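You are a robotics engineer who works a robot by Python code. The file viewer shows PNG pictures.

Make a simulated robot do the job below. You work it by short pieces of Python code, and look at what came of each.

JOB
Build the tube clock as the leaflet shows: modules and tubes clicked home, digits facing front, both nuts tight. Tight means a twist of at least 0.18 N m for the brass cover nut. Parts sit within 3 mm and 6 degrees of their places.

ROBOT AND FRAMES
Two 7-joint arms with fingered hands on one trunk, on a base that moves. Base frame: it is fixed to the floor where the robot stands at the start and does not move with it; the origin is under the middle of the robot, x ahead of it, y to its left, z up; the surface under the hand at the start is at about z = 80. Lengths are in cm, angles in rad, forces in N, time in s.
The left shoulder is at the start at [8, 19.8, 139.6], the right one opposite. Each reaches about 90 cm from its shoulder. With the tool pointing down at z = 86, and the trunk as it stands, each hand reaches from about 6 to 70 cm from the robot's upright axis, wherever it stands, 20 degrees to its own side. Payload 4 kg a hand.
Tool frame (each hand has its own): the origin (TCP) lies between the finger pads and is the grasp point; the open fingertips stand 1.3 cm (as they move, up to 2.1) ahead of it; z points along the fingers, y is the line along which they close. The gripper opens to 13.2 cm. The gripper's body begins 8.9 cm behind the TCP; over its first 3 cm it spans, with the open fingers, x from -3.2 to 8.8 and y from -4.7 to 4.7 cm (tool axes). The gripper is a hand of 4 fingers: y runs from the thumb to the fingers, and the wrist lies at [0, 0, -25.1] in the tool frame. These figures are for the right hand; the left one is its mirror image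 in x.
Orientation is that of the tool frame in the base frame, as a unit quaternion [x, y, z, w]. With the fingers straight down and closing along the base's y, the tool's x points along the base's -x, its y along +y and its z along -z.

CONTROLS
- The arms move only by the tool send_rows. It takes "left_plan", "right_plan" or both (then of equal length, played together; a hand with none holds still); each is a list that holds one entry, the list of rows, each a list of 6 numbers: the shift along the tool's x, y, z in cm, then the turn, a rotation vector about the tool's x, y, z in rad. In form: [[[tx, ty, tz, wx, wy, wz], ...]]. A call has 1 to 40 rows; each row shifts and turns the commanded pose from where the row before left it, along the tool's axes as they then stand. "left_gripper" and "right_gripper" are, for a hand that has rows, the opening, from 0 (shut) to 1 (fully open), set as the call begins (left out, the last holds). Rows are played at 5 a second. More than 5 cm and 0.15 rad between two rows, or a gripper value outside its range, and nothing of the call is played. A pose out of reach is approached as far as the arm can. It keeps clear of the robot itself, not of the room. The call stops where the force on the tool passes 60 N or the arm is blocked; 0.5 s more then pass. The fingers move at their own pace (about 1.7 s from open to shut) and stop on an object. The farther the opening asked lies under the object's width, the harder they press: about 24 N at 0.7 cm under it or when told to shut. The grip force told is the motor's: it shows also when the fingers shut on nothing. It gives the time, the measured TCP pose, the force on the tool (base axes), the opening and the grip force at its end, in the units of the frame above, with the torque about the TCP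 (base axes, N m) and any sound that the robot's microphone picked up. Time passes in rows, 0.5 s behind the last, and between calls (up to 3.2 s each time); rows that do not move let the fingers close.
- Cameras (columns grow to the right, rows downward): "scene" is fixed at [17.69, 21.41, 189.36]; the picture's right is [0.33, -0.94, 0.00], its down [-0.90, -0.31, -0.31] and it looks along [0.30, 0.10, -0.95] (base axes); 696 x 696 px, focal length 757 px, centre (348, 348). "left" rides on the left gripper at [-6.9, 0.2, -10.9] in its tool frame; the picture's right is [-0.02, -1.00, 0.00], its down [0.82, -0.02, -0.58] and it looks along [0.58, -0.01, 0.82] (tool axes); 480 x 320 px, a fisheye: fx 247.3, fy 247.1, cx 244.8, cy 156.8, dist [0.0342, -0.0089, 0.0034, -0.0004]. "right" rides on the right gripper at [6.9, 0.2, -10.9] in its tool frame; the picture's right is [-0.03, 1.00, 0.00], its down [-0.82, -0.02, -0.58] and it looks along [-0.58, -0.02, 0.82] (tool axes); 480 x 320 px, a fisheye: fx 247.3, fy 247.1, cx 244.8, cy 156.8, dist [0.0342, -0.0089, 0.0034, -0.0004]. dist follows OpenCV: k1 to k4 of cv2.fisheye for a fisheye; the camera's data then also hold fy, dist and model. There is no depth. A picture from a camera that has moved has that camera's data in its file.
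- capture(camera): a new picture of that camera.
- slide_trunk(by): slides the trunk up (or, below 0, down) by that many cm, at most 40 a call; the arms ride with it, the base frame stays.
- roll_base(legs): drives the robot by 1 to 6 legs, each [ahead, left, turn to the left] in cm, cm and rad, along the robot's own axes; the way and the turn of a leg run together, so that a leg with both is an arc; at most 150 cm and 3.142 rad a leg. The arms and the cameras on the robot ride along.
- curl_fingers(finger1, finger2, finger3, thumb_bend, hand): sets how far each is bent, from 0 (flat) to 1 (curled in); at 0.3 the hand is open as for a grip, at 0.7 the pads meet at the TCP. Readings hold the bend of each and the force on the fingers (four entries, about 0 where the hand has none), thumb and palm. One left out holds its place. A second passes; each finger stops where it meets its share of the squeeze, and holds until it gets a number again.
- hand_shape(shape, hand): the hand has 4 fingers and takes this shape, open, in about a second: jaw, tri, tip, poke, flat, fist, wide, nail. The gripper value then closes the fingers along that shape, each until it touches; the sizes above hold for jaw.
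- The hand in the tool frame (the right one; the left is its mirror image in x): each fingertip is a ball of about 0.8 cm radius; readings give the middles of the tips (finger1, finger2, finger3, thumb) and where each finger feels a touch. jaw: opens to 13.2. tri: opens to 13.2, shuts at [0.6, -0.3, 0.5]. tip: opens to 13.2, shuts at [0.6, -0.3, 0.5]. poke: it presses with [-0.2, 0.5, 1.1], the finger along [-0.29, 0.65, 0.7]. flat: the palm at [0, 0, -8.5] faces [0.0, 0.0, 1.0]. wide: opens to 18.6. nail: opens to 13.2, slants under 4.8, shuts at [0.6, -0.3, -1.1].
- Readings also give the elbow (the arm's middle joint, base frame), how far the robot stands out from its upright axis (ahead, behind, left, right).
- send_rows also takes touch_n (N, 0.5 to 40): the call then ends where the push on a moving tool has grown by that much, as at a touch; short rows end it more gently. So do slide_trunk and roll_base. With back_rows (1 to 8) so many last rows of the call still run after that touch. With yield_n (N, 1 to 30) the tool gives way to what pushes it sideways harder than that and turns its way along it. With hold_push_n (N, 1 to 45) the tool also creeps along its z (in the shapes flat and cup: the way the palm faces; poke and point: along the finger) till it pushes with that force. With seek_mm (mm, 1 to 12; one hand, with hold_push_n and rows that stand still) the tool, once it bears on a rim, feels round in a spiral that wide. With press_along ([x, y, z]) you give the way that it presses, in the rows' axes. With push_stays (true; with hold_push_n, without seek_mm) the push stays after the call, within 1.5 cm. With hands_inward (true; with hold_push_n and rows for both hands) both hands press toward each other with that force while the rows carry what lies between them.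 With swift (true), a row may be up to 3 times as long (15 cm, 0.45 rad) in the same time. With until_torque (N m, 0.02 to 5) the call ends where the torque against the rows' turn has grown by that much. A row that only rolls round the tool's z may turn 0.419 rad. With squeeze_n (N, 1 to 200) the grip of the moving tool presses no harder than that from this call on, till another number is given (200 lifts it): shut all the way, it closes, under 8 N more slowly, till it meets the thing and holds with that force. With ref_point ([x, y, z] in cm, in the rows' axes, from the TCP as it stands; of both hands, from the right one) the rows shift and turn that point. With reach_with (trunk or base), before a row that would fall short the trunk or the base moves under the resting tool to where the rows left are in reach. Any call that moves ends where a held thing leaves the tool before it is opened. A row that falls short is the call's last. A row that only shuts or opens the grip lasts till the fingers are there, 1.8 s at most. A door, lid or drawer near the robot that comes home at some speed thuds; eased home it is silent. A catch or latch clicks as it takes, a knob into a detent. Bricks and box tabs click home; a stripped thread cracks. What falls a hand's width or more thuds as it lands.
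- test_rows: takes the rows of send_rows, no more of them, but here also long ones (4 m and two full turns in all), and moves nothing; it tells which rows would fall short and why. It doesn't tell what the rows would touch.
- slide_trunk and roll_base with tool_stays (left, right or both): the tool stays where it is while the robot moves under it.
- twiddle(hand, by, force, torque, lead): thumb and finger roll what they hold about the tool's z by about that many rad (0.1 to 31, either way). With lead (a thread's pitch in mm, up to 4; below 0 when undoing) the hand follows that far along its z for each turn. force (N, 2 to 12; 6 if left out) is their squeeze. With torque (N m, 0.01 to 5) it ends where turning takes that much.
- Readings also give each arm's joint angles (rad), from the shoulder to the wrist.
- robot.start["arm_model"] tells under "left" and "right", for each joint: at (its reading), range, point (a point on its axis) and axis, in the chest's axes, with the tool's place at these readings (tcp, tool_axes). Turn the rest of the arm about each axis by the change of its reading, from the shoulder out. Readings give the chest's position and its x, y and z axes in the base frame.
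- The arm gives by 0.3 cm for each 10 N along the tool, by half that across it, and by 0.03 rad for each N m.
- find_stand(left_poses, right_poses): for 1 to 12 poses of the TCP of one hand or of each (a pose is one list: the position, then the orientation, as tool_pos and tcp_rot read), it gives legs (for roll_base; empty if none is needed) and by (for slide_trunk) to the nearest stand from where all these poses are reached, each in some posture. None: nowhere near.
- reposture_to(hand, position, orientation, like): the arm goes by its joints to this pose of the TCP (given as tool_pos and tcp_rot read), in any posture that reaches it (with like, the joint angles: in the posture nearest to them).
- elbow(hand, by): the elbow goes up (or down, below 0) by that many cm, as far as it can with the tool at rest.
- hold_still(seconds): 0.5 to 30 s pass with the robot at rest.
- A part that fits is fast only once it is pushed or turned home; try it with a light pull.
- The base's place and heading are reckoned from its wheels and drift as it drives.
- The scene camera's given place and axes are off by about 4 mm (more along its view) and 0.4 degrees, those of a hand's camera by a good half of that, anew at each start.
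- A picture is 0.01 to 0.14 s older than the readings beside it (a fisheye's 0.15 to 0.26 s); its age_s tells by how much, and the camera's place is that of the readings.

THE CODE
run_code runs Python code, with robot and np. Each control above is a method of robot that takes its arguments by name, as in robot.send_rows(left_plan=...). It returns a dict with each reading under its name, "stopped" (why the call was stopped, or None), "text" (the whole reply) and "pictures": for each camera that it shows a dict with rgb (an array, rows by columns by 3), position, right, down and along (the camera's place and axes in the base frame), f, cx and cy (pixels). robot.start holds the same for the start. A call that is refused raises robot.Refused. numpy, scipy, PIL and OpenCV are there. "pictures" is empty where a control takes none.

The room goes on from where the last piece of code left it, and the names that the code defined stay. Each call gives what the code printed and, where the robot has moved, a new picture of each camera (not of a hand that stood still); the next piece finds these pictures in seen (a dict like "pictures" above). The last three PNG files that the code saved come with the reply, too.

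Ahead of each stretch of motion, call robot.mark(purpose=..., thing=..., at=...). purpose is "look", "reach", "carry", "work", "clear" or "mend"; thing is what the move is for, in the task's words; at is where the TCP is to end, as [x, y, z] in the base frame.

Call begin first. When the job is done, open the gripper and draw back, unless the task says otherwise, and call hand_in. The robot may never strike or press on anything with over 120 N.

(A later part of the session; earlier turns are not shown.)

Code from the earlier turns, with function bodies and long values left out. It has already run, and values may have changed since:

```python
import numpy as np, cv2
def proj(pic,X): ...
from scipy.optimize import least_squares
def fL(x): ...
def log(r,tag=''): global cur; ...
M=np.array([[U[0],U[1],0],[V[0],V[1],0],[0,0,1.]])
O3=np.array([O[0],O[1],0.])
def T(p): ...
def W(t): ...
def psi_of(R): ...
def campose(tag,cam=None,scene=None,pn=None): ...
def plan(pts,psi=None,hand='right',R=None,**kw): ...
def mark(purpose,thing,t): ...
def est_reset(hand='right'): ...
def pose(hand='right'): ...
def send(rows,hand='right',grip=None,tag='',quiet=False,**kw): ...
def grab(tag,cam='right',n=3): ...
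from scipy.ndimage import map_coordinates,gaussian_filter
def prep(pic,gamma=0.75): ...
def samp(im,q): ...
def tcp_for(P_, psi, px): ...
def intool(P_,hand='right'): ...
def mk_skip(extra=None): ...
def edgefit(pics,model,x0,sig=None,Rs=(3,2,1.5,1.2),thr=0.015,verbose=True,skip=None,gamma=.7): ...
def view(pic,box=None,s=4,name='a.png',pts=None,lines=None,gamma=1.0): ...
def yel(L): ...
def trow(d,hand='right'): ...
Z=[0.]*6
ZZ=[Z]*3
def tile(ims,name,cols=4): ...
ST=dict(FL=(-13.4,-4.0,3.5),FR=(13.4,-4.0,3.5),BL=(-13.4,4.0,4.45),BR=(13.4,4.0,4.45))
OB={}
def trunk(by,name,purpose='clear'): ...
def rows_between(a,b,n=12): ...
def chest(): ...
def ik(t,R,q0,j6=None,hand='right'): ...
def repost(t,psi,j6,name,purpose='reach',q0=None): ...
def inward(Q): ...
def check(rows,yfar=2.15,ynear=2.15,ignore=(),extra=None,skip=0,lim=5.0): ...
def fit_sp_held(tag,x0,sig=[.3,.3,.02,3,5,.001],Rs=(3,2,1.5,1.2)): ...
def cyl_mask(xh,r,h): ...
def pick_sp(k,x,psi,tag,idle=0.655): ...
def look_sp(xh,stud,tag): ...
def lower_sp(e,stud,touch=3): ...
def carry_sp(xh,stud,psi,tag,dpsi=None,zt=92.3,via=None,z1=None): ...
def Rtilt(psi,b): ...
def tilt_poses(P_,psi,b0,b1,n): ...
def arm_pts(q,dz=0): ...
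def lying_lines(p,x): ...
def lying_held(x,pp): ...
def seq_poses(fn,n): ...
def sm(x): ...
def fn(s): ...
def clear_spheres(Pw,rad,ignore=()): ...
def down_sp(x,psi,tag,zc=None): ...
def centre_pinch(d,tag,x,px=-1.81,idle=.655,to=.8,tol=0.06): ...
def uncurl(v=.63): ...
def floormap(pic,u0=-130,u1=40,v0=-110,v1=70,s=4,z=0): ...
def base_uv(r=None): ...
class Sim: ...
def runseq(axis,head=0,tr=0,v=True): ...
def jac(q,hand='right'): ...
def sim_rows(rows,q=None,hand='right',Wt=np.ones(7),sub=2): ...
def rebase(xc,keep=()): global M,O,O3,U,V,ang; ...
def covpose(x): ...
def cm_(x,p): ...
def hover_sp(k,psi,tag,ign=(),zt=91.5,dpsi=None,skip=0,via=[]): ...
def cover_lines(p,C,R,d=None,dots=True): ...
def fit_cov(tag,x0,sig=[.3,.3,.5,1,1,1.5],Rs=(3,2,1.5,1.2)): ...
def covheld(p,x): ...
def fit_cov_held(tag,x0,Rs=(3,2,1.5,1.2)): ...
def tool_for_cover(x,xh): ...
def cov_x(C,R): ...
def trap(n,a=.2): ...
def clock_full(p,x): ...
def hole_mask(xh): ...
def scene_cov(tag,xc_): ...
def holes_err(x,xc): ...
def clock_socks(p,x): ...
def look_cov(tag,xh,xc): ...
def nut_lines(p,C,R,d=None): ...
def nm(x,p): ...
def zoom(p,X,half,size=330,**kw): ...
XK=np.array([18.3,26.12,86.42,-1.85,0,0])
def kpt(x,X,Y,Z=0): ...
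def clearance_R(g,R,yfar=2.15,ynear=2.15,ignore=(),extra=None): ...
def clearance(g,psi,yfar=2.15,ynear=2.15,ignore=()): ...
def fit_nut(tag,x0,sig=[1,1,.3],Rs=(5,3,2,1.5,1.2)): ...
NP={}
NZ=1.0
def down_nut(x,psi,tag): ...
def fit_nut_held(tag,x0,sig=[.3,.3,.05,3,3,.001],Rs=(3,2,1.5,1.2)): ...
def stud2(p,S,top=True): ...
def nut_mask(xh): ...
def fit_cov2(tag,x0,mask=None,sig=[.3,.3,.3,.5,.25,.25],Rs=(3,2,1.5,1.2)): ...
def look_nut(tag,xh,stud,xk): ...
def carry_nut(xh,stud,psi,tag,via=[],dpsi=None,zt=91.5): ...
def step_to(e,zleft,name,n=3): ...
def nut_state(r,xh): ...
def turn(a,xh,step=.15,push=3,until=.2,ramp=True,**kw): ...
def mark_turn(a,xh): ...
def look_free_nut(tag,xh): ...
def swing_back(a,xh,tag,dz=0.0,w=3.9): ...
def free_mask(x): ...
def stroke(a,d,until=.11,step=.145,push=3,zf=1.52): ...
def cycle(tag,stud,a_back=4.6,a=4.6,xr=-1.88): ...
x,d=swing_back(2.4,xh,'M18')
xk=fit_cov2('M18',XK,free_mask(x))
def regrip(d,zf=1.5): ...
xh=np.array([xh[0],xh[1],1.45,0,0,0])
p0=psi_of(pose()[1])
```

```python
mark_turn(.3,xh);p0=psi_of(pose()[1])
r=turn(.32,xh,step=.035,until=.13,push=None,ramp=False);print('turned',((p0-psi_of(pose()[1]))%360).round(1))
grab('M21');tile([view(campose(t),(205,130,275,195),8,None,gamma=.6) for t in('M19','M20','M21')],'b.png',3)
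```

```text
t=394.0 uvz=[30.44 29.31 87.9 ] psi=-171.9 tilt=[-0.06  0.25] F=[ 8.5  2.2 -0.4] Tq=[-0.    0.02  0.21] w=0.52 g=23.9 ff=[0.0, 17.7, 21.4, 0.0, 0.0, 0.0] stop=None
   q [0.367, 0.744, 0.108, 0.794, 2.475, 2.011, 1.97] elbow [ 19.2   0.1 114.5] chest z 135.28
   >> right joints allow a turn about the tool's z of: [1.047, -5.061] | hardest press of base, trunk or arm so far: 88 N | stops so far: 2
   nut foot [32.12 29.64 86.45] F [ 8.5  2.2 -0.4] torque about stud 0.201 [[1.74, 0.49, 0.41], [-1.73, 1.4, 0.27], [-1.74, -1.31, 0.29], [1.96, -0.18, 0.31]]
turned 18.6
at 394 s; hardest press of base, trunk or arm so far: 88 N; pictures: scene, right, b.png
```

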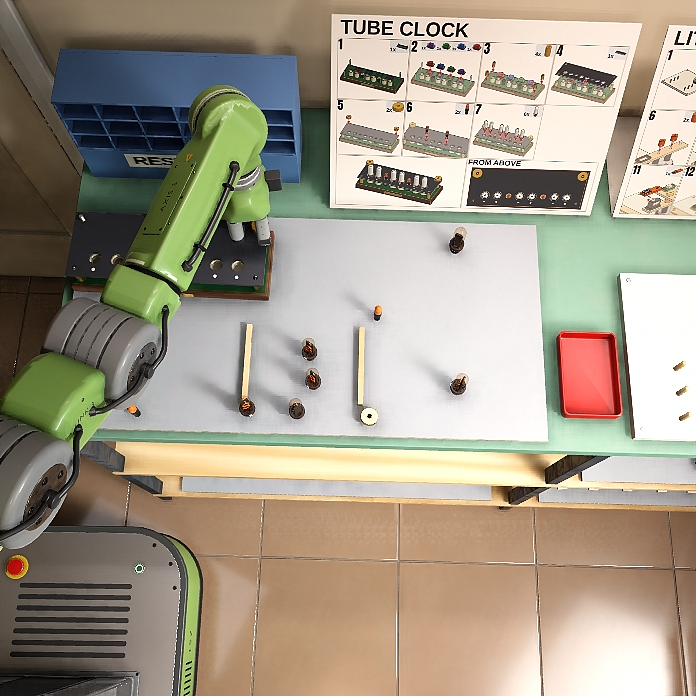

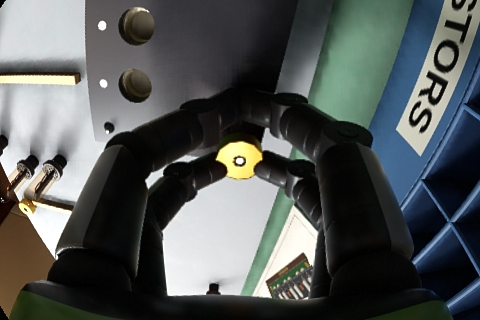

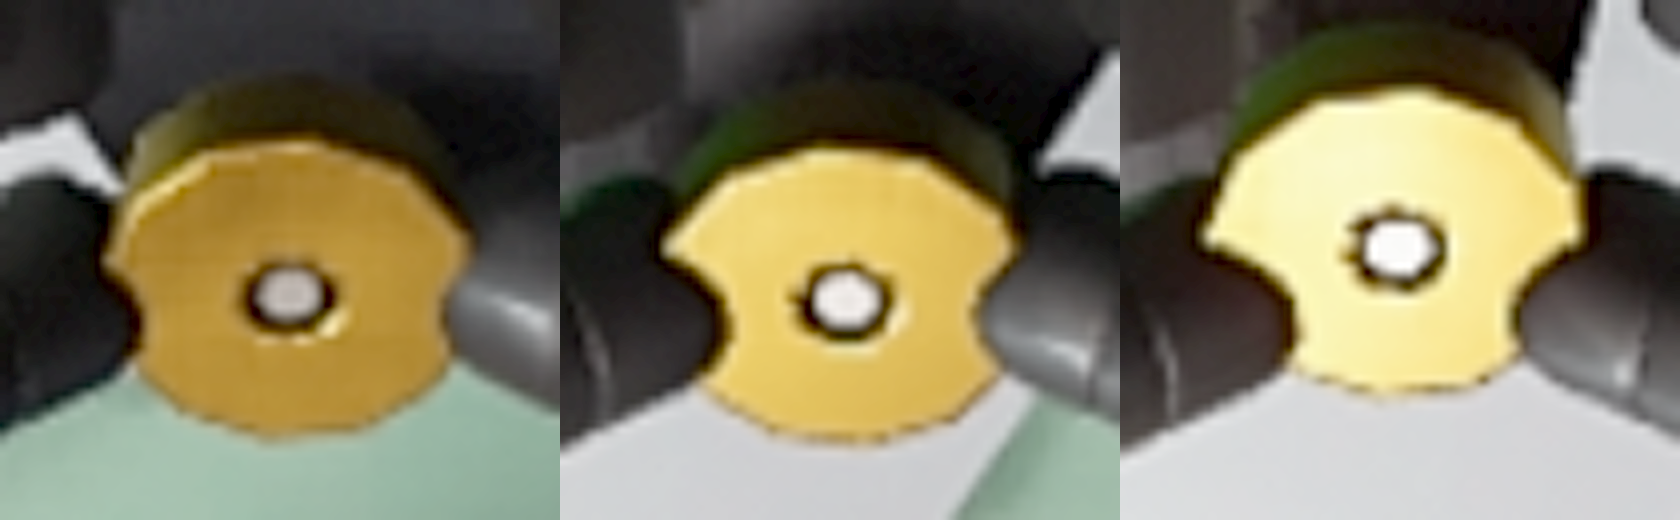

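```python
mark('clear','brass nut',T(pose()[0]))
r=send([Z]+ZZ,grip=3.9/13.2);est_reset('right')
x,d=look_free_nut('M22',np.array([-1.4,0,1.4,0,0,0]));xk=fit_cov2('M22',XK,free_mask(x));print('foot above cover',(x-kpt(xk,13.4,4)).round(2))
def rect(p,C,half=1.8,n=300,gamma=.6):
    g=np.linspace(-half,half,n);uu,vv=np.meshgrid(g,-g);Pw=(np.stack([uu.ravel()+C[0],vv.ravel()+C[1],np.full(uu.size,C[2])],1)@M)+O3
    q=proj(p,Pw).astype(np.float32).reshape(n,n,2);im=cv2.remap(np.ascontiguousarray(p['rgb']),q[...,0],q[...,1],cv2.INTER_CUBIC)
    return (255*(im/255.)**gamma).astype(np.uint8)
def poly_phase(tag,x):
    p=campose(tag);im=prep(p,.7);C=np.array(x)+[0,0,1.33];a=np.radians(np.arange(0,360,2.));rr=np.arange(1.05,1.5,.01)
    Pw=np.stack([C[0]+np.cos(a)[:,None]*rr,C[1]+np.sin(a)[:,None]*rr,np.full((len(a),len(rr)),C[2])],-1).reshape(-1,3)@M+O3
    v=samp(im,proj(p,Pw).reshape(len(a),len(rr),2));g=np.linalg.norm(np.gradient(v,axis=1),axis=-1);g=gaussian_filter(g,(0.5,1.5))
    w=np.clip(g-.6*g.max(1,keepdims=True),0,None);r_=(w*rr).sum(1)/w.sum(1)
    ps_=np.radians(psi_of(p['tool_R']));rel=np.abs(((a-ps_+np.pi)%(2*np.pi))-np.pi);ok=(rel<np.radians(65))|(rel>np.radians(135))
    A=np.stack([np.ones_like(a),np.cos(a),np.sin(a),np.cos(2*a),np.sin(2*a),np.cos(12*a),np.sin(12*a)],1)
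    c=least_squares(lambda c:(A@c-r_)[ok],np.r_[1.27,np.zeros(6)],loss='soft_l1',f_scale=.015).x
    return (np.degrees(np.arctan2(c[6],c[5]))/12)%30,np.hypot(c[5],c[6])
ims=[]
for t in('M16','M17','M18','M19','M20','M21','M22'):
    p=campose(t);x0=T(p['tool_pos']+p['tool_R']@[{'M17':-1.41,'M18':-1.37,'M21':-1.35,'M22':d[0]}.get(t,-1.78),{'M18':-.23,'M22':d[1]}.get(t,0),1.36])
    xx=edgefit([p],lambda x,pp:nut_lines(pp,W(x),np.eye(3)),x0,sig=[.5,.5,.1],skip=mk_skip(),Rs=(3,2,1.5,1.2),verbose=False)
    xk_=edgefit([p],lambda x,pp:cover_lines(pp,*covpose(x)),XK,sig=[.3,.3,.3,.5,.25,.25],skip=mk_skip(free_mask(xx)),Rs=(4,3,2,1.5,1.2),verbose=False)
    ph,amp=poly_phase(t,xx);print(t,'psi',round(psi_of(p['tool_R']),1),'corner phase',round(ph,1),round(amp,3),'cover',xk_.round(2));ims.append(rect(p,xx+[0,0,1.33]))
tile(ims,'a.png',4)
```

```text
t=395.9 uvz=[30.37 29.4  88.01] psi=-171.9 tilt=[-0.07  0.09] F=[0.2 0.3 0.3] Tq=[-0.   -0.01 -0.03] w=3.97 g=0.0 ff=[0.0, 0.0, 0.3, 0.0, 0.0, 0.0] stop=None
   q [0.367, 0.747, 0.106, 0.791, 2.475, 2.012, 1.97] elbow [ 19.2   0.3 114.8] chest z 135.33
   >> right joints allow a turn about the tool's z of: [1.047, -5.061] | hardest press of base, trunk or arm so far: 88 N | stops so far: 2
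   meas-cmd [-0.06  0.09  0.11] [-0.16  0.01  0.  ]
fit [31.83 29.61 86.46] n 74 / 79 med 0.27
nut foot in tool [-1.48  0.    1.55]
fit [18.19 26.06 86.54 -2.05  0.   -0.04] n 77 / 386 med 0.13
foot above cover [ 0.11  0.03 -0.1 ]
M16 psi 41.0 corner phase 27.7 0.02 cover [18.42 26.01 86.66 -1.67 -0.01 -0.04]
M17 psi 138.3 corner phase 8.9 0.015 cover [18.21 26.07 86.53 -1.49 -0.06 -0.03]
M18 psi -84.6 corner phase 11.4 0.008 cover [18.26 26.05 86.55 -1.71 -0.08 -0.19]
M19 psi -116.9 corner phase 25.6 0.017 cover [18.23 26.02 86.42 -1.37 -0.04 -0.06]
M20 psi -153.3 corner phase 3.2 0.012 cover [18.3  26.   86.56 -1.86 -0.01 -0.02]
M21 psi -171.9 corner phase 3.5 0.02 cover [18.16 26.14 86.53 -2.06 -0.01 -0.02]
M22 psi -171.9 corner phase 3.0 0.013 cover [18.19 26.06 86.54 -2.05  0.   -0.04]
at 396 s; hardest press of base, trunk or arm so far: 88 N; pictures: scene, right, b.png, a.png
```

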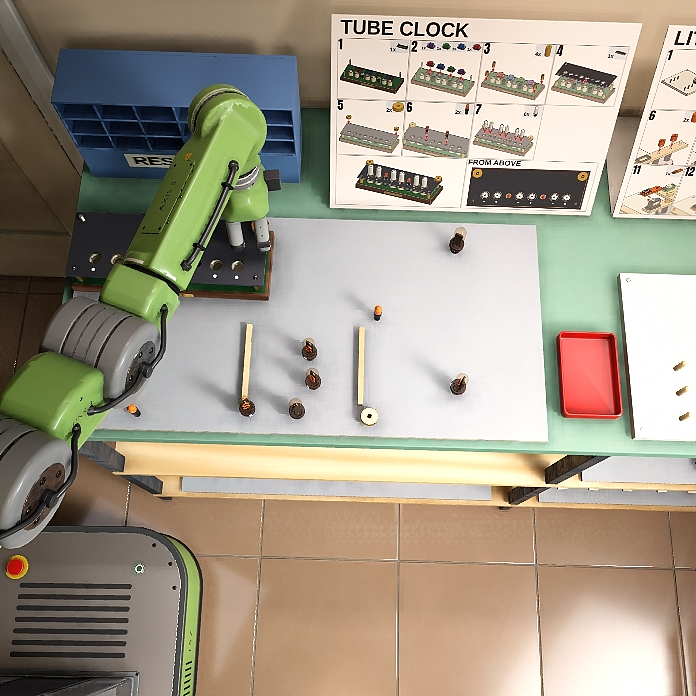

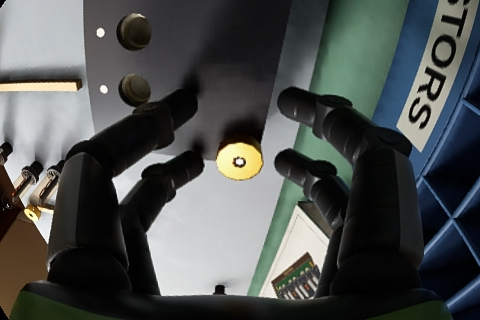

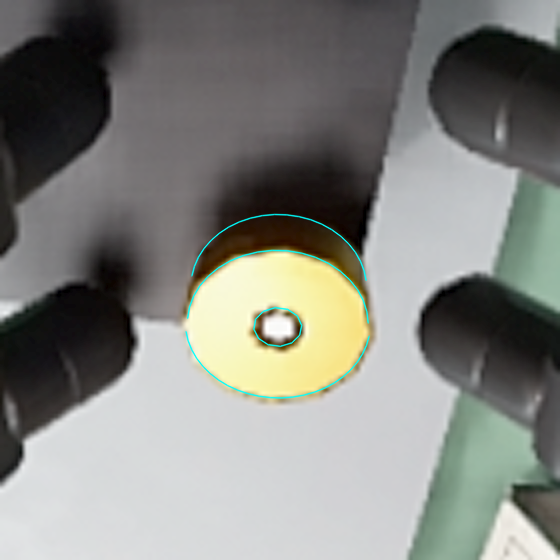

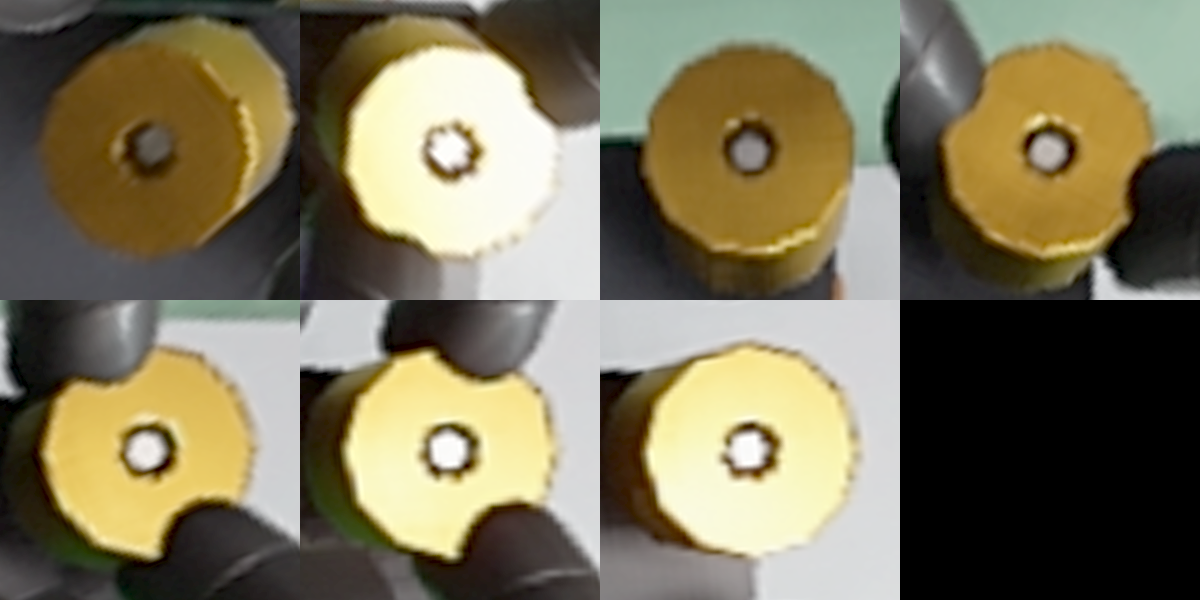

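```python
def final_twist(d,tag,target=.31,a=.8):
    mark('work','brass nut',T(pose()[0]))
    sh=[float(d[0]+1.8),float(d[1]),0]
    if max(map(abs,sh))>.06:send([sh+[0,0,0]],quiet=True)
    r=send([Z,[0,0,.1,0,0,0]],grip=0,quiet=True);print('closed',r['right_finger forces']);t0=nut_state(r,[-1.8,0,1.4])
    xh=np.array([-1.8,0,1.4,0,0,0]);mark_turn(a*.7,xh);p0=psi_of(pose()[1])
    r=turn(a,xh,step=.065,until=float(np.clip(target-t0,.15,.4)),push=None,ramp=False);print('turned',((p0-psi_of(pose()[1]))%360).round(1),r['right_touch'])
    grab(tag);p=campose(tag);xx=fit_nut(tag,T(p['tool_pos']+p['tool_R']@[-1.8,0,1.4]),sig=[.5,.5,.1],Rs=(3,2,1.5,1.2));print('phase',poly_phase(tag,xx),intool(xx).round(2))
    tile([rect(p,xx+[0,0,1.33],n=450),zoom(p,W(xx+[0,0,1]),2.5,450,gamma=.6)],'b.png',2);return r
r=final_twist(d,'M23')
```

```text
closed [0.1, 21.4, 19.9, 0.0, 0.0, 0.0]
   nut foot [31.41 29.51 86.42] F [-0.9  1.1  1.9] torque about stud -0.072 [[1.78, 0.62, 0.39], [-1.8, 1.7, 0.57], [-1.74, -1.74, 0.36], [1.87, -0.31, 0.42]]
t=401.2 uvz=[29.71 30.03 87.73] psi=168.1 tilt=[-0.21  0.14] F=[-0.3  0.6 -0.2] Tq=[0.   0.01 0.24] w=0.46 g=24.0 ff=[0.1, 22.0, 22.4, 0.1, 0.1, 0.0] stop=stopped in row 7 (right hand): the held thing left the tool; the commanded pose is now the measured one
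   q [0.354, 0.785, 0.065, 0.778, 2.489, 1.988, 2.342] elbow [ 19.1   1.  115.1] chest z 135.33
   >> right joints allow a turn about the tool's z of: [0.524, -5.411] | hardest press of base, trunk or arm so far: 88 N | stops so far: 2 | stopped in row 7 (right hand): the held thing left the tool; the commanded pose is now the measured one
   nut foot [31.47 29.66 86.32] F [-0.3  0.6 -0.2] torque about stud 0.23 [[1.78, 0.62, 0.39], [-1.8, 1.7, 0.57], [-1.74, -1.74, 0.36], [1.87, -0.31, 0.42]]
turned 20.0 [None, [-1.96, 1.23, 0.4], [-1.77, -1.19, 0.38], None]
fit [31.7  29.61 86.32] n 54 / 79 med 0.26
phase (np.float64(0.9758120952045117), np.float64(0.014148736085422983)) [-2.03 -0.01  1.4 ]
at 401 s; hardest press of base, trunk or arm so far: 88 N; pictures: scene, right, b.png
```

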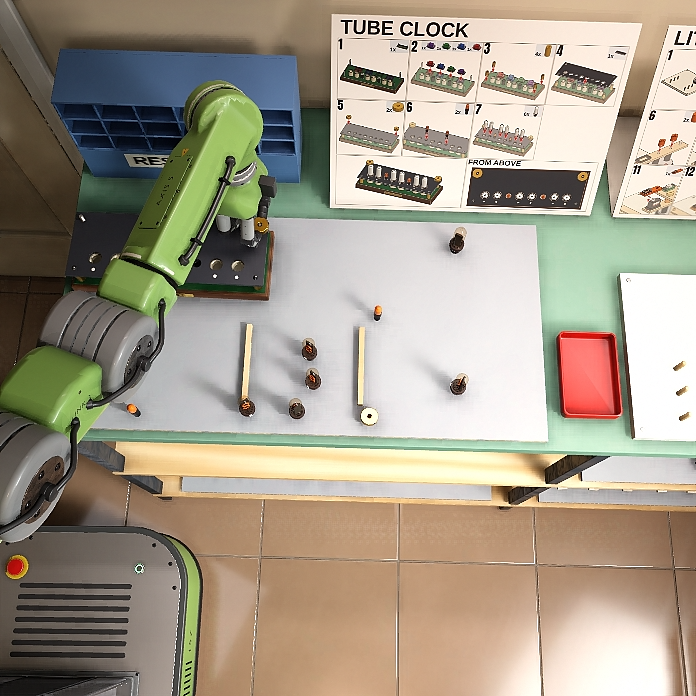

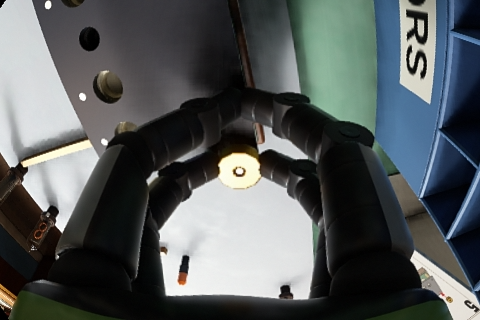

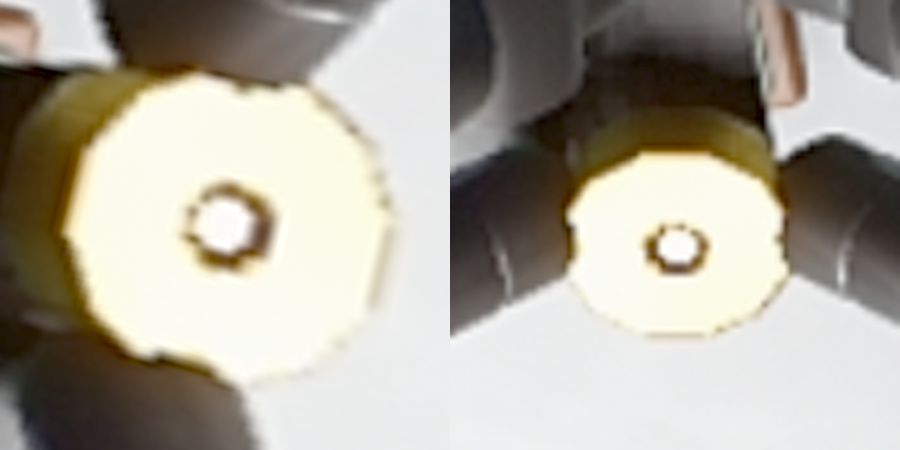

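```python
xh=np.array([-1.95,0,1.4,0,0,0]);mark_turn(.3,xh);p0=psi_of(pose()[1])
r=turn(.36,xh,step=.06,until=.11,push=None,ramp=False);print('turned',((p0-psi_of(pose()[1]))%360).round(1),r['right_touch'])
grab('M24');p=campose('M24');xx=fit_nut('M24',T(p['tool_pos']+p['tool_R']@[-1.95,0,1.4]),sig=[.5,.5,.1],Rs=(3,2,1.5,1.2));print('phase',poly_phase('M24',xx),intool(xx).round(2))
tile([rect(p,xx+[0,0,1.33],n=450),zoom(p,W(xx+[0,0,1]),2.5,450,gamma=.6)],'b.png',2)
```

```text
t=402.4 uvz=[29.85 30.29 87.92] psi=161.1 tilt=[-0.26  0.51] F=[ 0.6 -1.1 -0.3] Tq=[-0.01  0.    0.17] w=0.46 g=24.1 ff=[0.0, 22.2, 23.5, 0.0, 0.1, 0.0] stop=stopped in row 4 (right hand): the torque grew by the amount asked; the commanded pose is now the measured one
   q [0.356, 0.799, 0.051, 0.773, 2.501, 1.974, 2.47] elbow [ 19.3   1.3 115.2] chest z 135.33
   >> right joints allow a turn about the tool's z of: [0.524, -5.585] | hardest press of base, trunk or arm so far: 88 N | stops so far: 2 | stopped in row 4 (right hand): the torque grew by the amount asked; the commanded pose is now the measured one
   nut foot [31.69 29.67 86.51] F [ 0.6 -1.1 -0.3] torque about stud 0.187 [[1.78, 0.62, 0.39], [-1.76, 1.56, 0.41], [-1.74, -1.74, 0.36], [1.87, -0.31, 0.42]]
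turned 7.0 [None, [-2.01, 1.21, 0.36], [-1.8, -1.39, 0.39], None]
fit [31.75 29.62 86.5 ] n 54 / 79 med 0.21
phase (np.float64(26.539434234821133), np.float64(0.014744120990610317)) [-2.03 -0.03  1.41]
at 402 s; hardest press of base, trunk or arm so far: 88 N; pictures: scene, right, b.png
```

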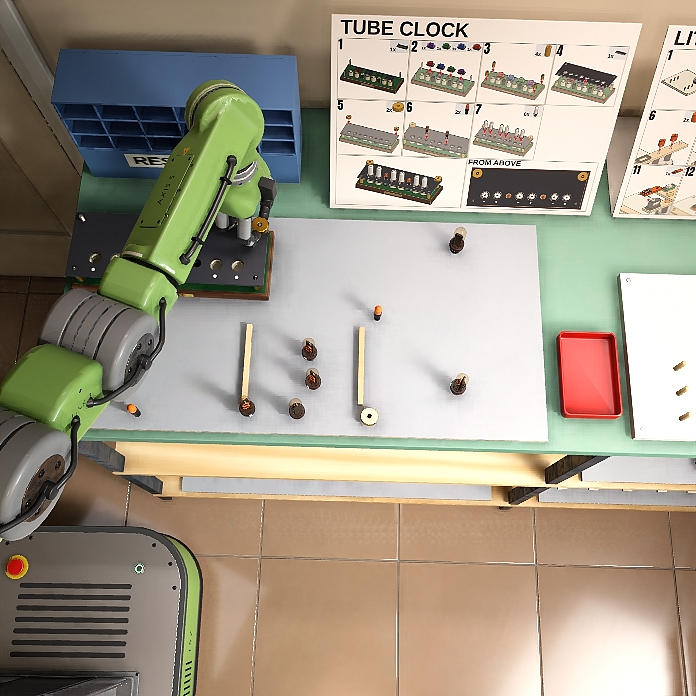

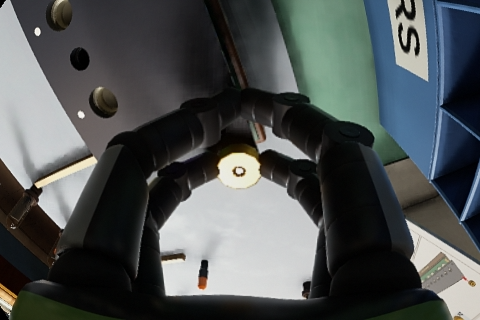

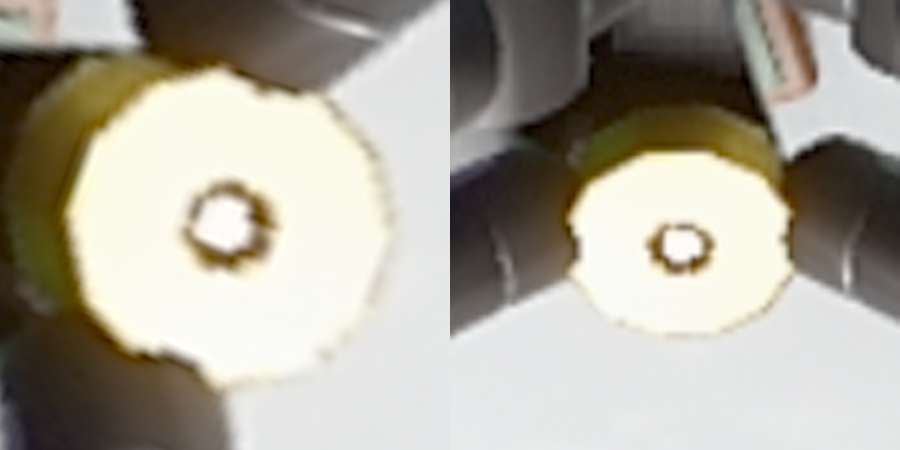

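```python
p0=T(pose()[0]);mark('clear','brass nut',p0+[0,0,3])
send([Z],grip=3.7/13.2,quiet=True)
OB['nutBR']=[(*kpt(XK,13.4,4)[:2],1.3,87.8)]
psi=-60;g=tcp_for(NP['nut2']+[0,0,NZ],psi,-1.8);h=g+[0,0,1.8]
rows=plan([[p0[0],p0[1],91.5],[g[0],g[1],91.2],h],psi=psi,dpsi=(psi-psi_of(pose()[1]))%360,rwin=(0.08,.8),rad=2.0)+ZZ
if check(rows,2.65,2.65,skip=1):
    mark('reach','brass nut',h);r=send(rows);print(r['right_fingertips'])
    grab('N0');grab('N0s','scene',n=6);p=campose('N0');x=fit_nut('N0',NP['nut2']);x=fit_nut('N0',[x[0],x[1],81.0],sig=[1,1,.01],Rs=(2,1.5,1.2));view(p,(170,70,310,210),4,'b.png',lines=nut_lines(p,W(x),np.eye(3)))
```

```text
rows 28 clearance (1.28, 'nut2', 24) inward -0.0 -0.0 j2 min 0.02 j6 max 2.42 j7 -0.82 2.47 | every row is in reach
t=409.1 uvz=[49.12  0.41 84.32] psi=-60.0 tilt=[0.1  0.13] F=[ 0.8  0.4 -0.3] Tq=[-0.01  0.04  0.01] w=3.72 g=0.1 ff=[0.0, 0.1, 0.0, 0.0, 0.0, 0.0] stop=None
   q [1.014, 0.068, 0.696, 0.944, 2.421, 2.11, -0.686] elbow [ 22.9 -16.1 108.8] chest z 135.16
   >> right joints allow a turn about the tool's z of: [3.665, -2.443] | hardest press of base, trunk or arm so far: 88 N | stops so far: 2
   meas-cmd [-0.05  0.08 -0.03] [ 0.13 -0.1   0.05]
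[[1.74, 2.63, 0.43], [-1.79, 2.64, 0.49], [-1.79, -2.58, 0.52], [1.83, -2.59, 0.48]]
fit [48.45  2.03 80.91] n 77 / 79 med 0.28
fit [48.47  1.98 81.  ] n 78 / 79 med 0.31
at 409 s; hardest press of base, trunk or arm so far: 88 N; pictures: scene, right, b.png
```

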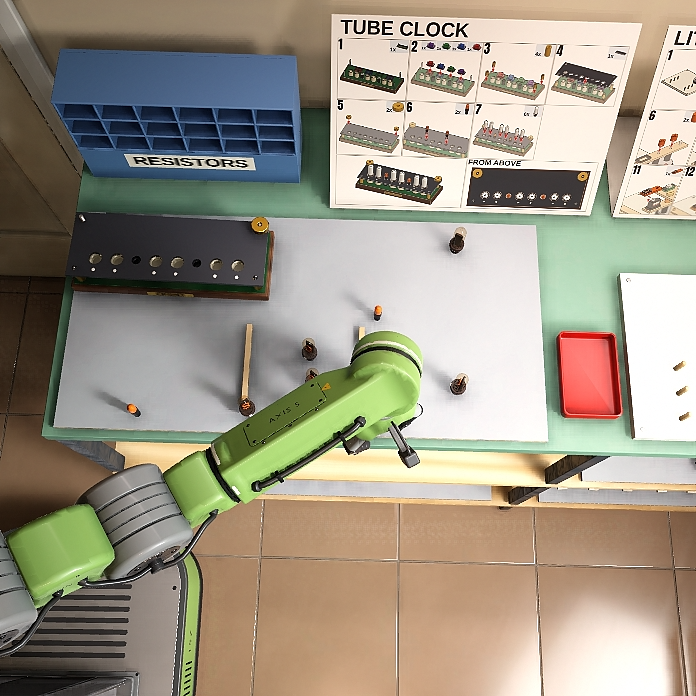

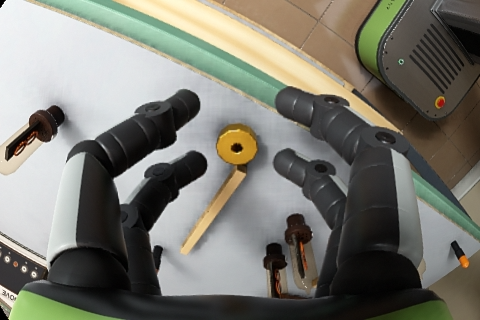

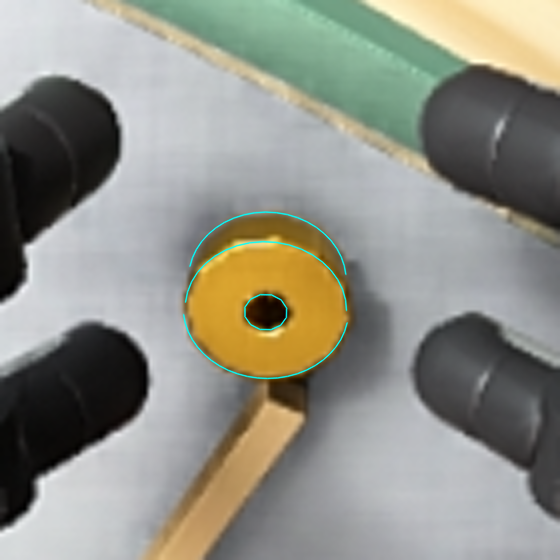

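```python
def scene_cover(tag,x0=None):
    return edgefit([campose(tag)],lambda x,pp:cover_lines(pp,*covpose(x)),np.r_[18.0,26.0,86.42,-1.65,0,0] if x0 is None else x0,sig=[.5,.5,.001,1,.001,.001],Rs=(3,2,1.5,1.2),skip=lambda p,Q:Q[:,0]<(128 if tag[0]=='L' else 0))
s0=scene_cover('L9s');s1=scene_cover('N0s');print('clock moved',(s1-s0).round(2))
KOFF=np.array([18.33,26.15,86.48,-1.9,0,0])-s0;XK=s1+KOFF;print(XK.round(2))
x,d=down_nut(x,psi,'N1')
if abs(d[0]+1.8)<.35 and abs(d[1])<.4:
    sh=[float(d[0]+1.82),float(d[1]),0]
    if max(map(abs,sh))>.06:send([sh+[0,0,0]],quiet=True)
    r=send([Z],grip=1.6/13.2);print(r['right_fingertips'],r['right_touch'])
    grab('N2');xh,m=fit_nut_held('N2',[-1.82,0,d[2],0,0,0]);p=campose('N2');view(p,(170,80,310,220),4,'b.png',lines=yel(m(xh,p)),gamma=.7)
```

```text
fit [18.08 26.04 86.42 -1.79  0.    0.  ] n 238 / 386 med 0.22
fit [17.84 25.99 86.42 -2.02  0.    0.  ] n 335 / 386 med 0.22
clock moved [-0.24 -0.05  0.   -0.24 -0.    0.  ]
[18.09 26.1  86.48 -2.14 -0.    0.  ]
t=410.7 uvz=[49.33  0.2  82.37] psi=-60.0 tilt=[-0.01  0.11] F=[-1.4  0.   2.3] Tq=[0.01 0.08 0.02] w=3.7 g=0.1 ff=[0.0, 2.3, 0.0, 0.1, 0.0, 0.1] stop=None
   q [1.019, 0.099, 0.637, 0.922, 2.464, 2.037, -0.649] elbow [ 23.4 -16.  108.7] chest z 135.16
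   >> right joints allow a turn about the tool's z of: [3.665, -2.443] | hardest press of base, trunk or arm so far: 88 N | stops so far: 2
   meas-cmd [-0.04 -0.22 -0.13] [0.11 0.01 0.05]
[[1.74, 2.63, 0.43], [-1.79, 2.64, 0.49], [-1.79, -2.58, 0.52], [1.83, -2.59, 0.48]]
fit [48.38  2.14 80.91] n 74 / 79 med 0.3
fit [48.41  2.08 81.  ] n 76 / 79 med 0.28
nut foot in tool [-1.97 -0.03  1.47] free z [-2.03 -0.04  1.55]
t=412.7 uvz=[49.49  0.5  82.35] psi=-60.0 tilt=[-0.01  0.11] F=[-0.4  0.4  0.8] Tq=[-0.02  0.05  0.01] w=1.6 g=0.1 ff=[0.0, 3.7, 2.7, 0.1, 0.0, 0.0] stop=None
   q [1.016, 0.103, 0.635, 0.92, 2.464, 2.033, -0.646] elbow [ 23.1 -15.9 108.5] chest z 135.16
   >> right joints allow a turn about the tool's z of: [3.665, -2.443] | hardest press of base, trunk or arm so far: 88 N | stops so far: 2
   meas-cmd [ 0.14  0.02 -0.09] [0.06 0.01 0.03]
[[1.82, 1.0, 0.22], [-1.72, 1.91, 0.61], [-1.76, -1.68, 0.56], [1.97, -1.15, 0.29]] [None, [-1.84, 1.31, 0.63], [-1.78, -1.1, 0.6], None]
fit [-1.96  0.07  1.47 -1.09  1.53  0.  ] n 77 / 79 med 0.28
at 413 s; hardest press of base, trunk or arm so far: 88 N; pictures: scene, right, b.png
```

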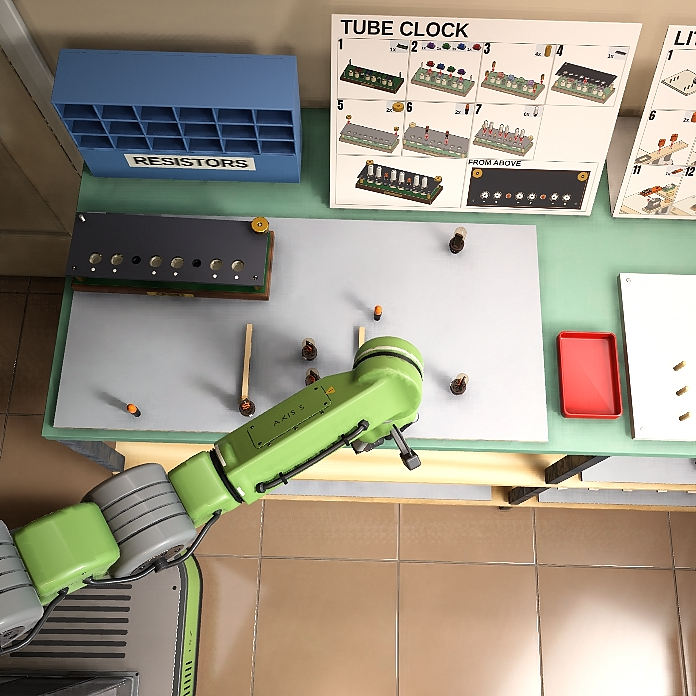

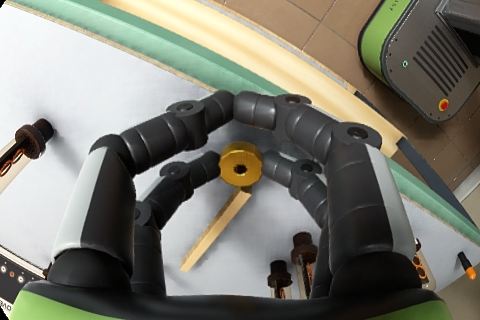

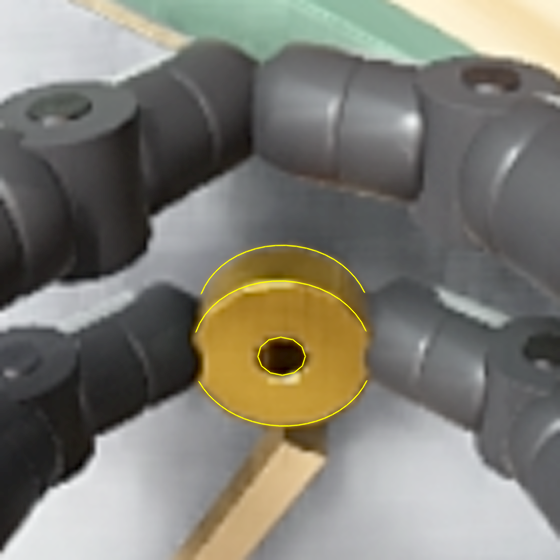

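```python
OB.pop('nut2',None)
OB['cover']=[(*kpt(XK,X,Y)[:2],0.75,86.48) for X in np.linspace(-13.9,13.9,35) for Y in np.linspace(-4.6,4.6,12)]
for k,(X,Y,H) in ST.items():OB['stud'+k]=[(*kpt(XK,X,Y)[:2],.3,83.4+H)]
OB['nutBR']=[(*kpt(XK,13.4,4)[:2],1.3,87.8)]
ZS=1.3
out=carry_nut(xh,'BL',44,'N3',via=[[30,20,91.5]],zt=91.5)
```

```text
rows 26 clearance (0.52, 'stick', 0) inward -0.0 0.2 j2 min -0.02 j6 max 2.4 j7 -1.52 -0.65 | every row is in reach
t=419.1 uvz=[ 6.42 31.92 90.94] psi=44.0 tilt=[0.16 0.04] F=[ 0.8  0.1 -1.6] Tq=[0.01 0.02 0.01] w=1.68 g=0.0 ff=[0.0, 10.5, 10.4, 0.0, 0.0, 0.0] stop=None
   q [-0.063, 0.55, 0.562, 0.557, 2.45, 2.051, -1.393] elbow [  8.4   1.1 116.5] chest z 135.18
   >> right joints allow a turn about the tool's z of: [4.363, -1.745] | hardest press of base, trunk or arm so far: 88 N | stops so far: 2
   meas-cmd [ 0.22 -0.08  0.09] [ 0.04 -0.16  0.01]
fit [-1.88 -0.    1.47 -1.29  1.71  0.  ] n 77 / 79 med 0.21
fit [18.04 26.01 86.5  -1.86  0.08 -0.05] n 128 / 386 med 0.16
fit [ 4.78 30.44 87.8 ] n 0 / 29 med nan
foot - hole axis [0.12 0.24 1.6 ]  foot - stud fit [0.12 0.24 1.6 ]
at 419 s; hardest press of base, trunk or arm so far: 88 N; pictures: scene, right, a.png, b.png
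```

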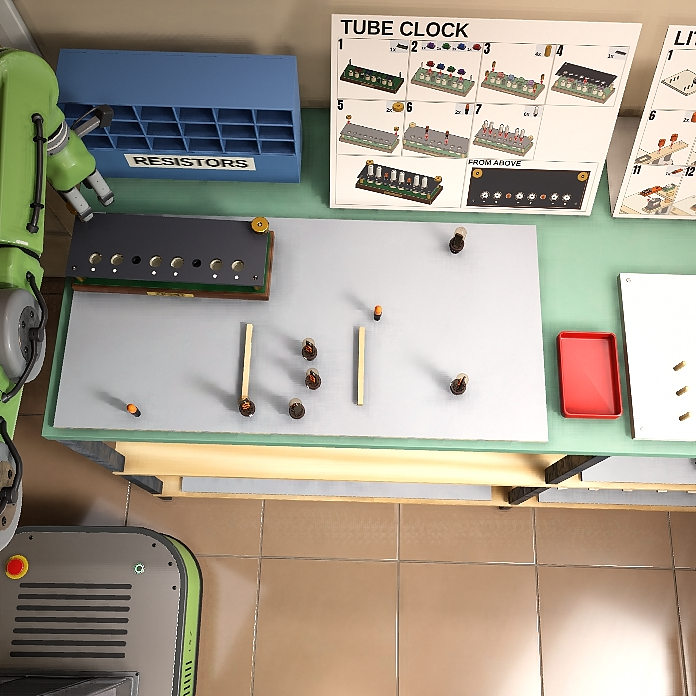

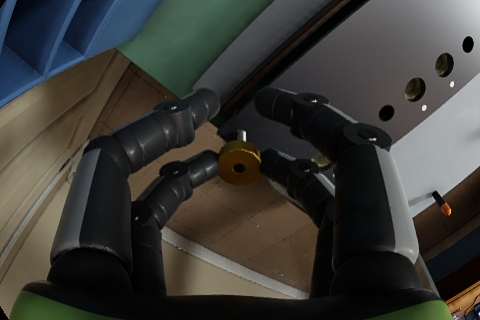

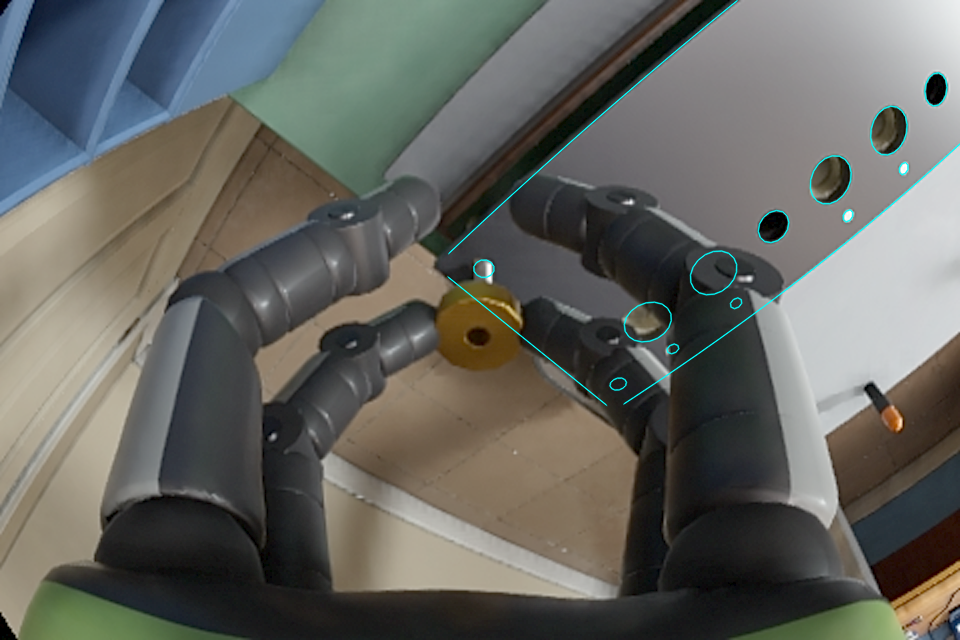

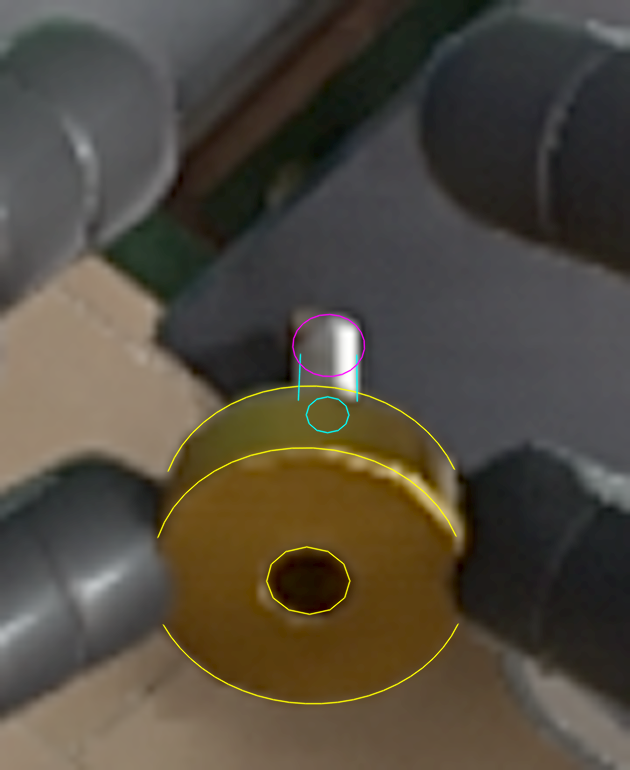

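```python
import warnings;warnings.filterwarnings('ignore')
xh,xk,e,_=out;SO=np.array([.05,.05,0]);e=e-SO
step_to(e*[.8,.8,1],.3,'brass nut',4)
out=look_nut('N4',xh,'BL',xk);print('e',(out[2]-SO).round(2))
```

```text
t=420.9 uvz=[ 6.18 31.88 89.42] psi=44.0 tilt=[0.16 0.04] F=[-0.   0.2 -0.8] Tq=[ 0.03 -0.01 -0.02] w=1.64 g=0.1 ff=[0.0, 13.0, 13.0, 0.0, 0.1, 0.0] stop=None
   q [-0.065, 0.552, 0.529, 0.56, 2.473, 2.009, -1.367] elbow [  8.2   0.7 116. ] chest z 135.18
   >> right joints allow a turn about the tool's z of: [4.363, -1.745] | hardest press of base, trunk or arm so far: 88 N | stops so far: 2
   meas-cmd [-0.02  0.05 -0.15] [ 0.03 -0.13  0.01]
fit [-1.88 -0.01  1.47 -0.71  1.85  0.  ] n 77 / 79 med 0.19
fit [18.14 25.98 86.52 -1.86  0.09 -0.13] n 108 / 386 med 0.16
fit [ 4.88 30.41 87.8 ] n 0 / 29 med nan
foot - hole axis [-0.04  0.14  0.27]  foot - stud fit [-0.04  0.14  0.27]
e [-0.09  0.09  0.27]
at 421 s; hardest press of base, trunk or arm so far: 88 N; pictures: scene, right, a.png, b.png
```

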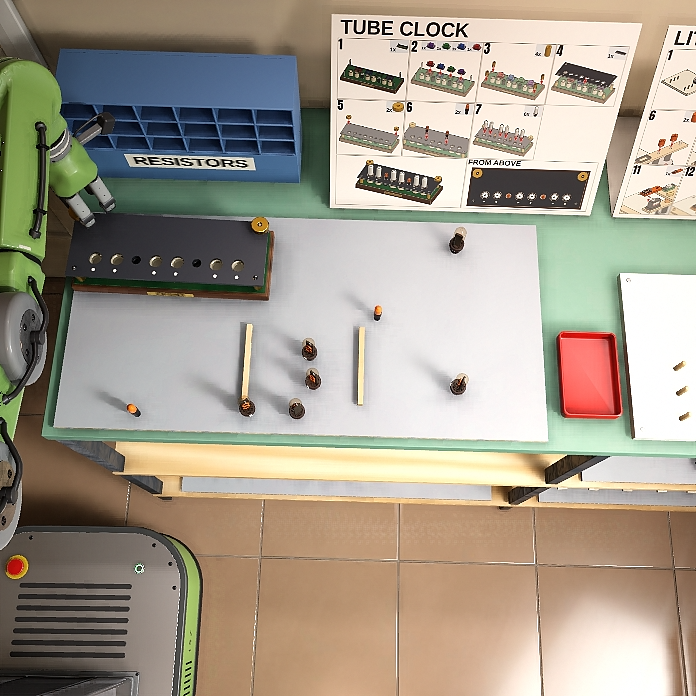

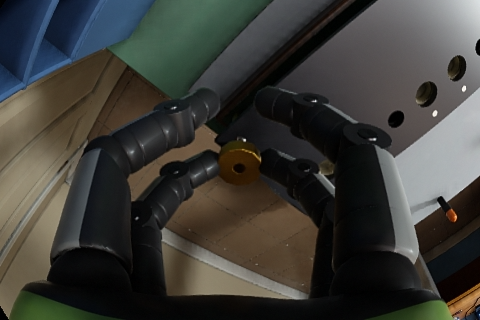

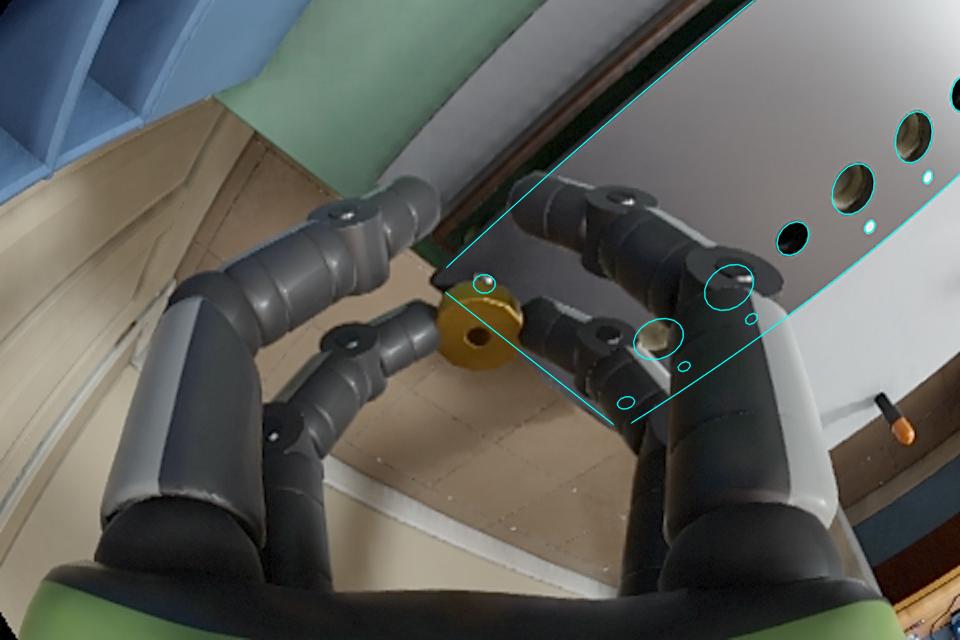

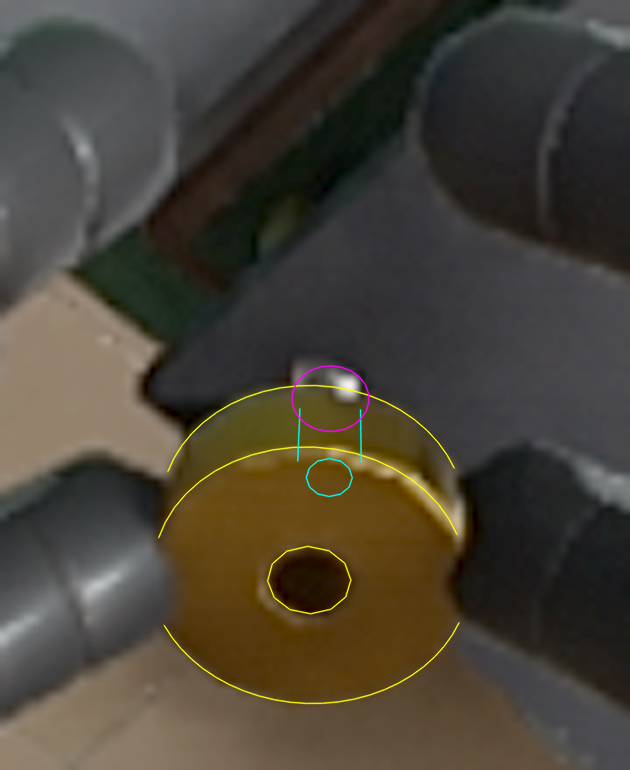

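```python
xh,xk,e,_=out;e=e-SO
z0=T(pose()[0])[2]-e[2]
mark('carry','brass nut',T(pose()[0])-[e[0],e[1],e[2]+1.0])
r=send([trow([-e[0]*.85,-e[1]*.85,-.05]),trow([0,0,-.1])]+[trow([0,0,-.15])]*3+[trow([0,0,-.2])]*4+ZZ,touch_n=3)
print('foot below stud top',(z0-T(r['right_tool_pos'])[2]).round(2))
out=look_nut('N5',xh,'BL',xk)
```

```text
t=423.4 uvz=[ 6.22 31.68 88.34] psi=44.0 tilt=[0. 0.] F=[-2.3 -1.6 -0.4] Tq=[-0.01  0.03 -0.02] w=1.65 g=0.1 ff=[0.0, 15.4, 15.9, 0.0, 0.1, 0.1] stop=stopped in row 10 (right hand): the force on the tool changed by as much as was asked; the commanded pose now lies on the row's line, as far along as the tool got
   q [-0.063, 0.559, 0.499, 0.559, 2.492, 1.972, -1.349] elbow [  8.3   0.7 115.9] chest z 135.18
   >> right joints allow a turn about the tool's z of: [4.363, -1.745] | hardest press of base, trunk or arm so far: 88 N | stops so far: 2 | stopped in row 10 (right hand): the force on the tool changed by as much as was asked; the commanded pose now lies on the row's line, as far along as the tool got
foot below stud top 0.93
fit [-1.93 -0.01  1.46  0.62  2.36  0.  ] n 78 / 79 med 0.16
fit [18.1  25.86 86.38 -1.76  0.1  -0.2 ] n 98 / 386 med 0.16
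fit [ 4.83 30.27 87.65] n 0 / 29 med nan
foot - hole axis [-0.01  0.07 -0.76]  foot - stud fit [-0.01  0.07 -0.76]
at 423 s; hardest press of base, trunk or arm so far: 88 N; pictures: scene, right, a.png, b.png
```

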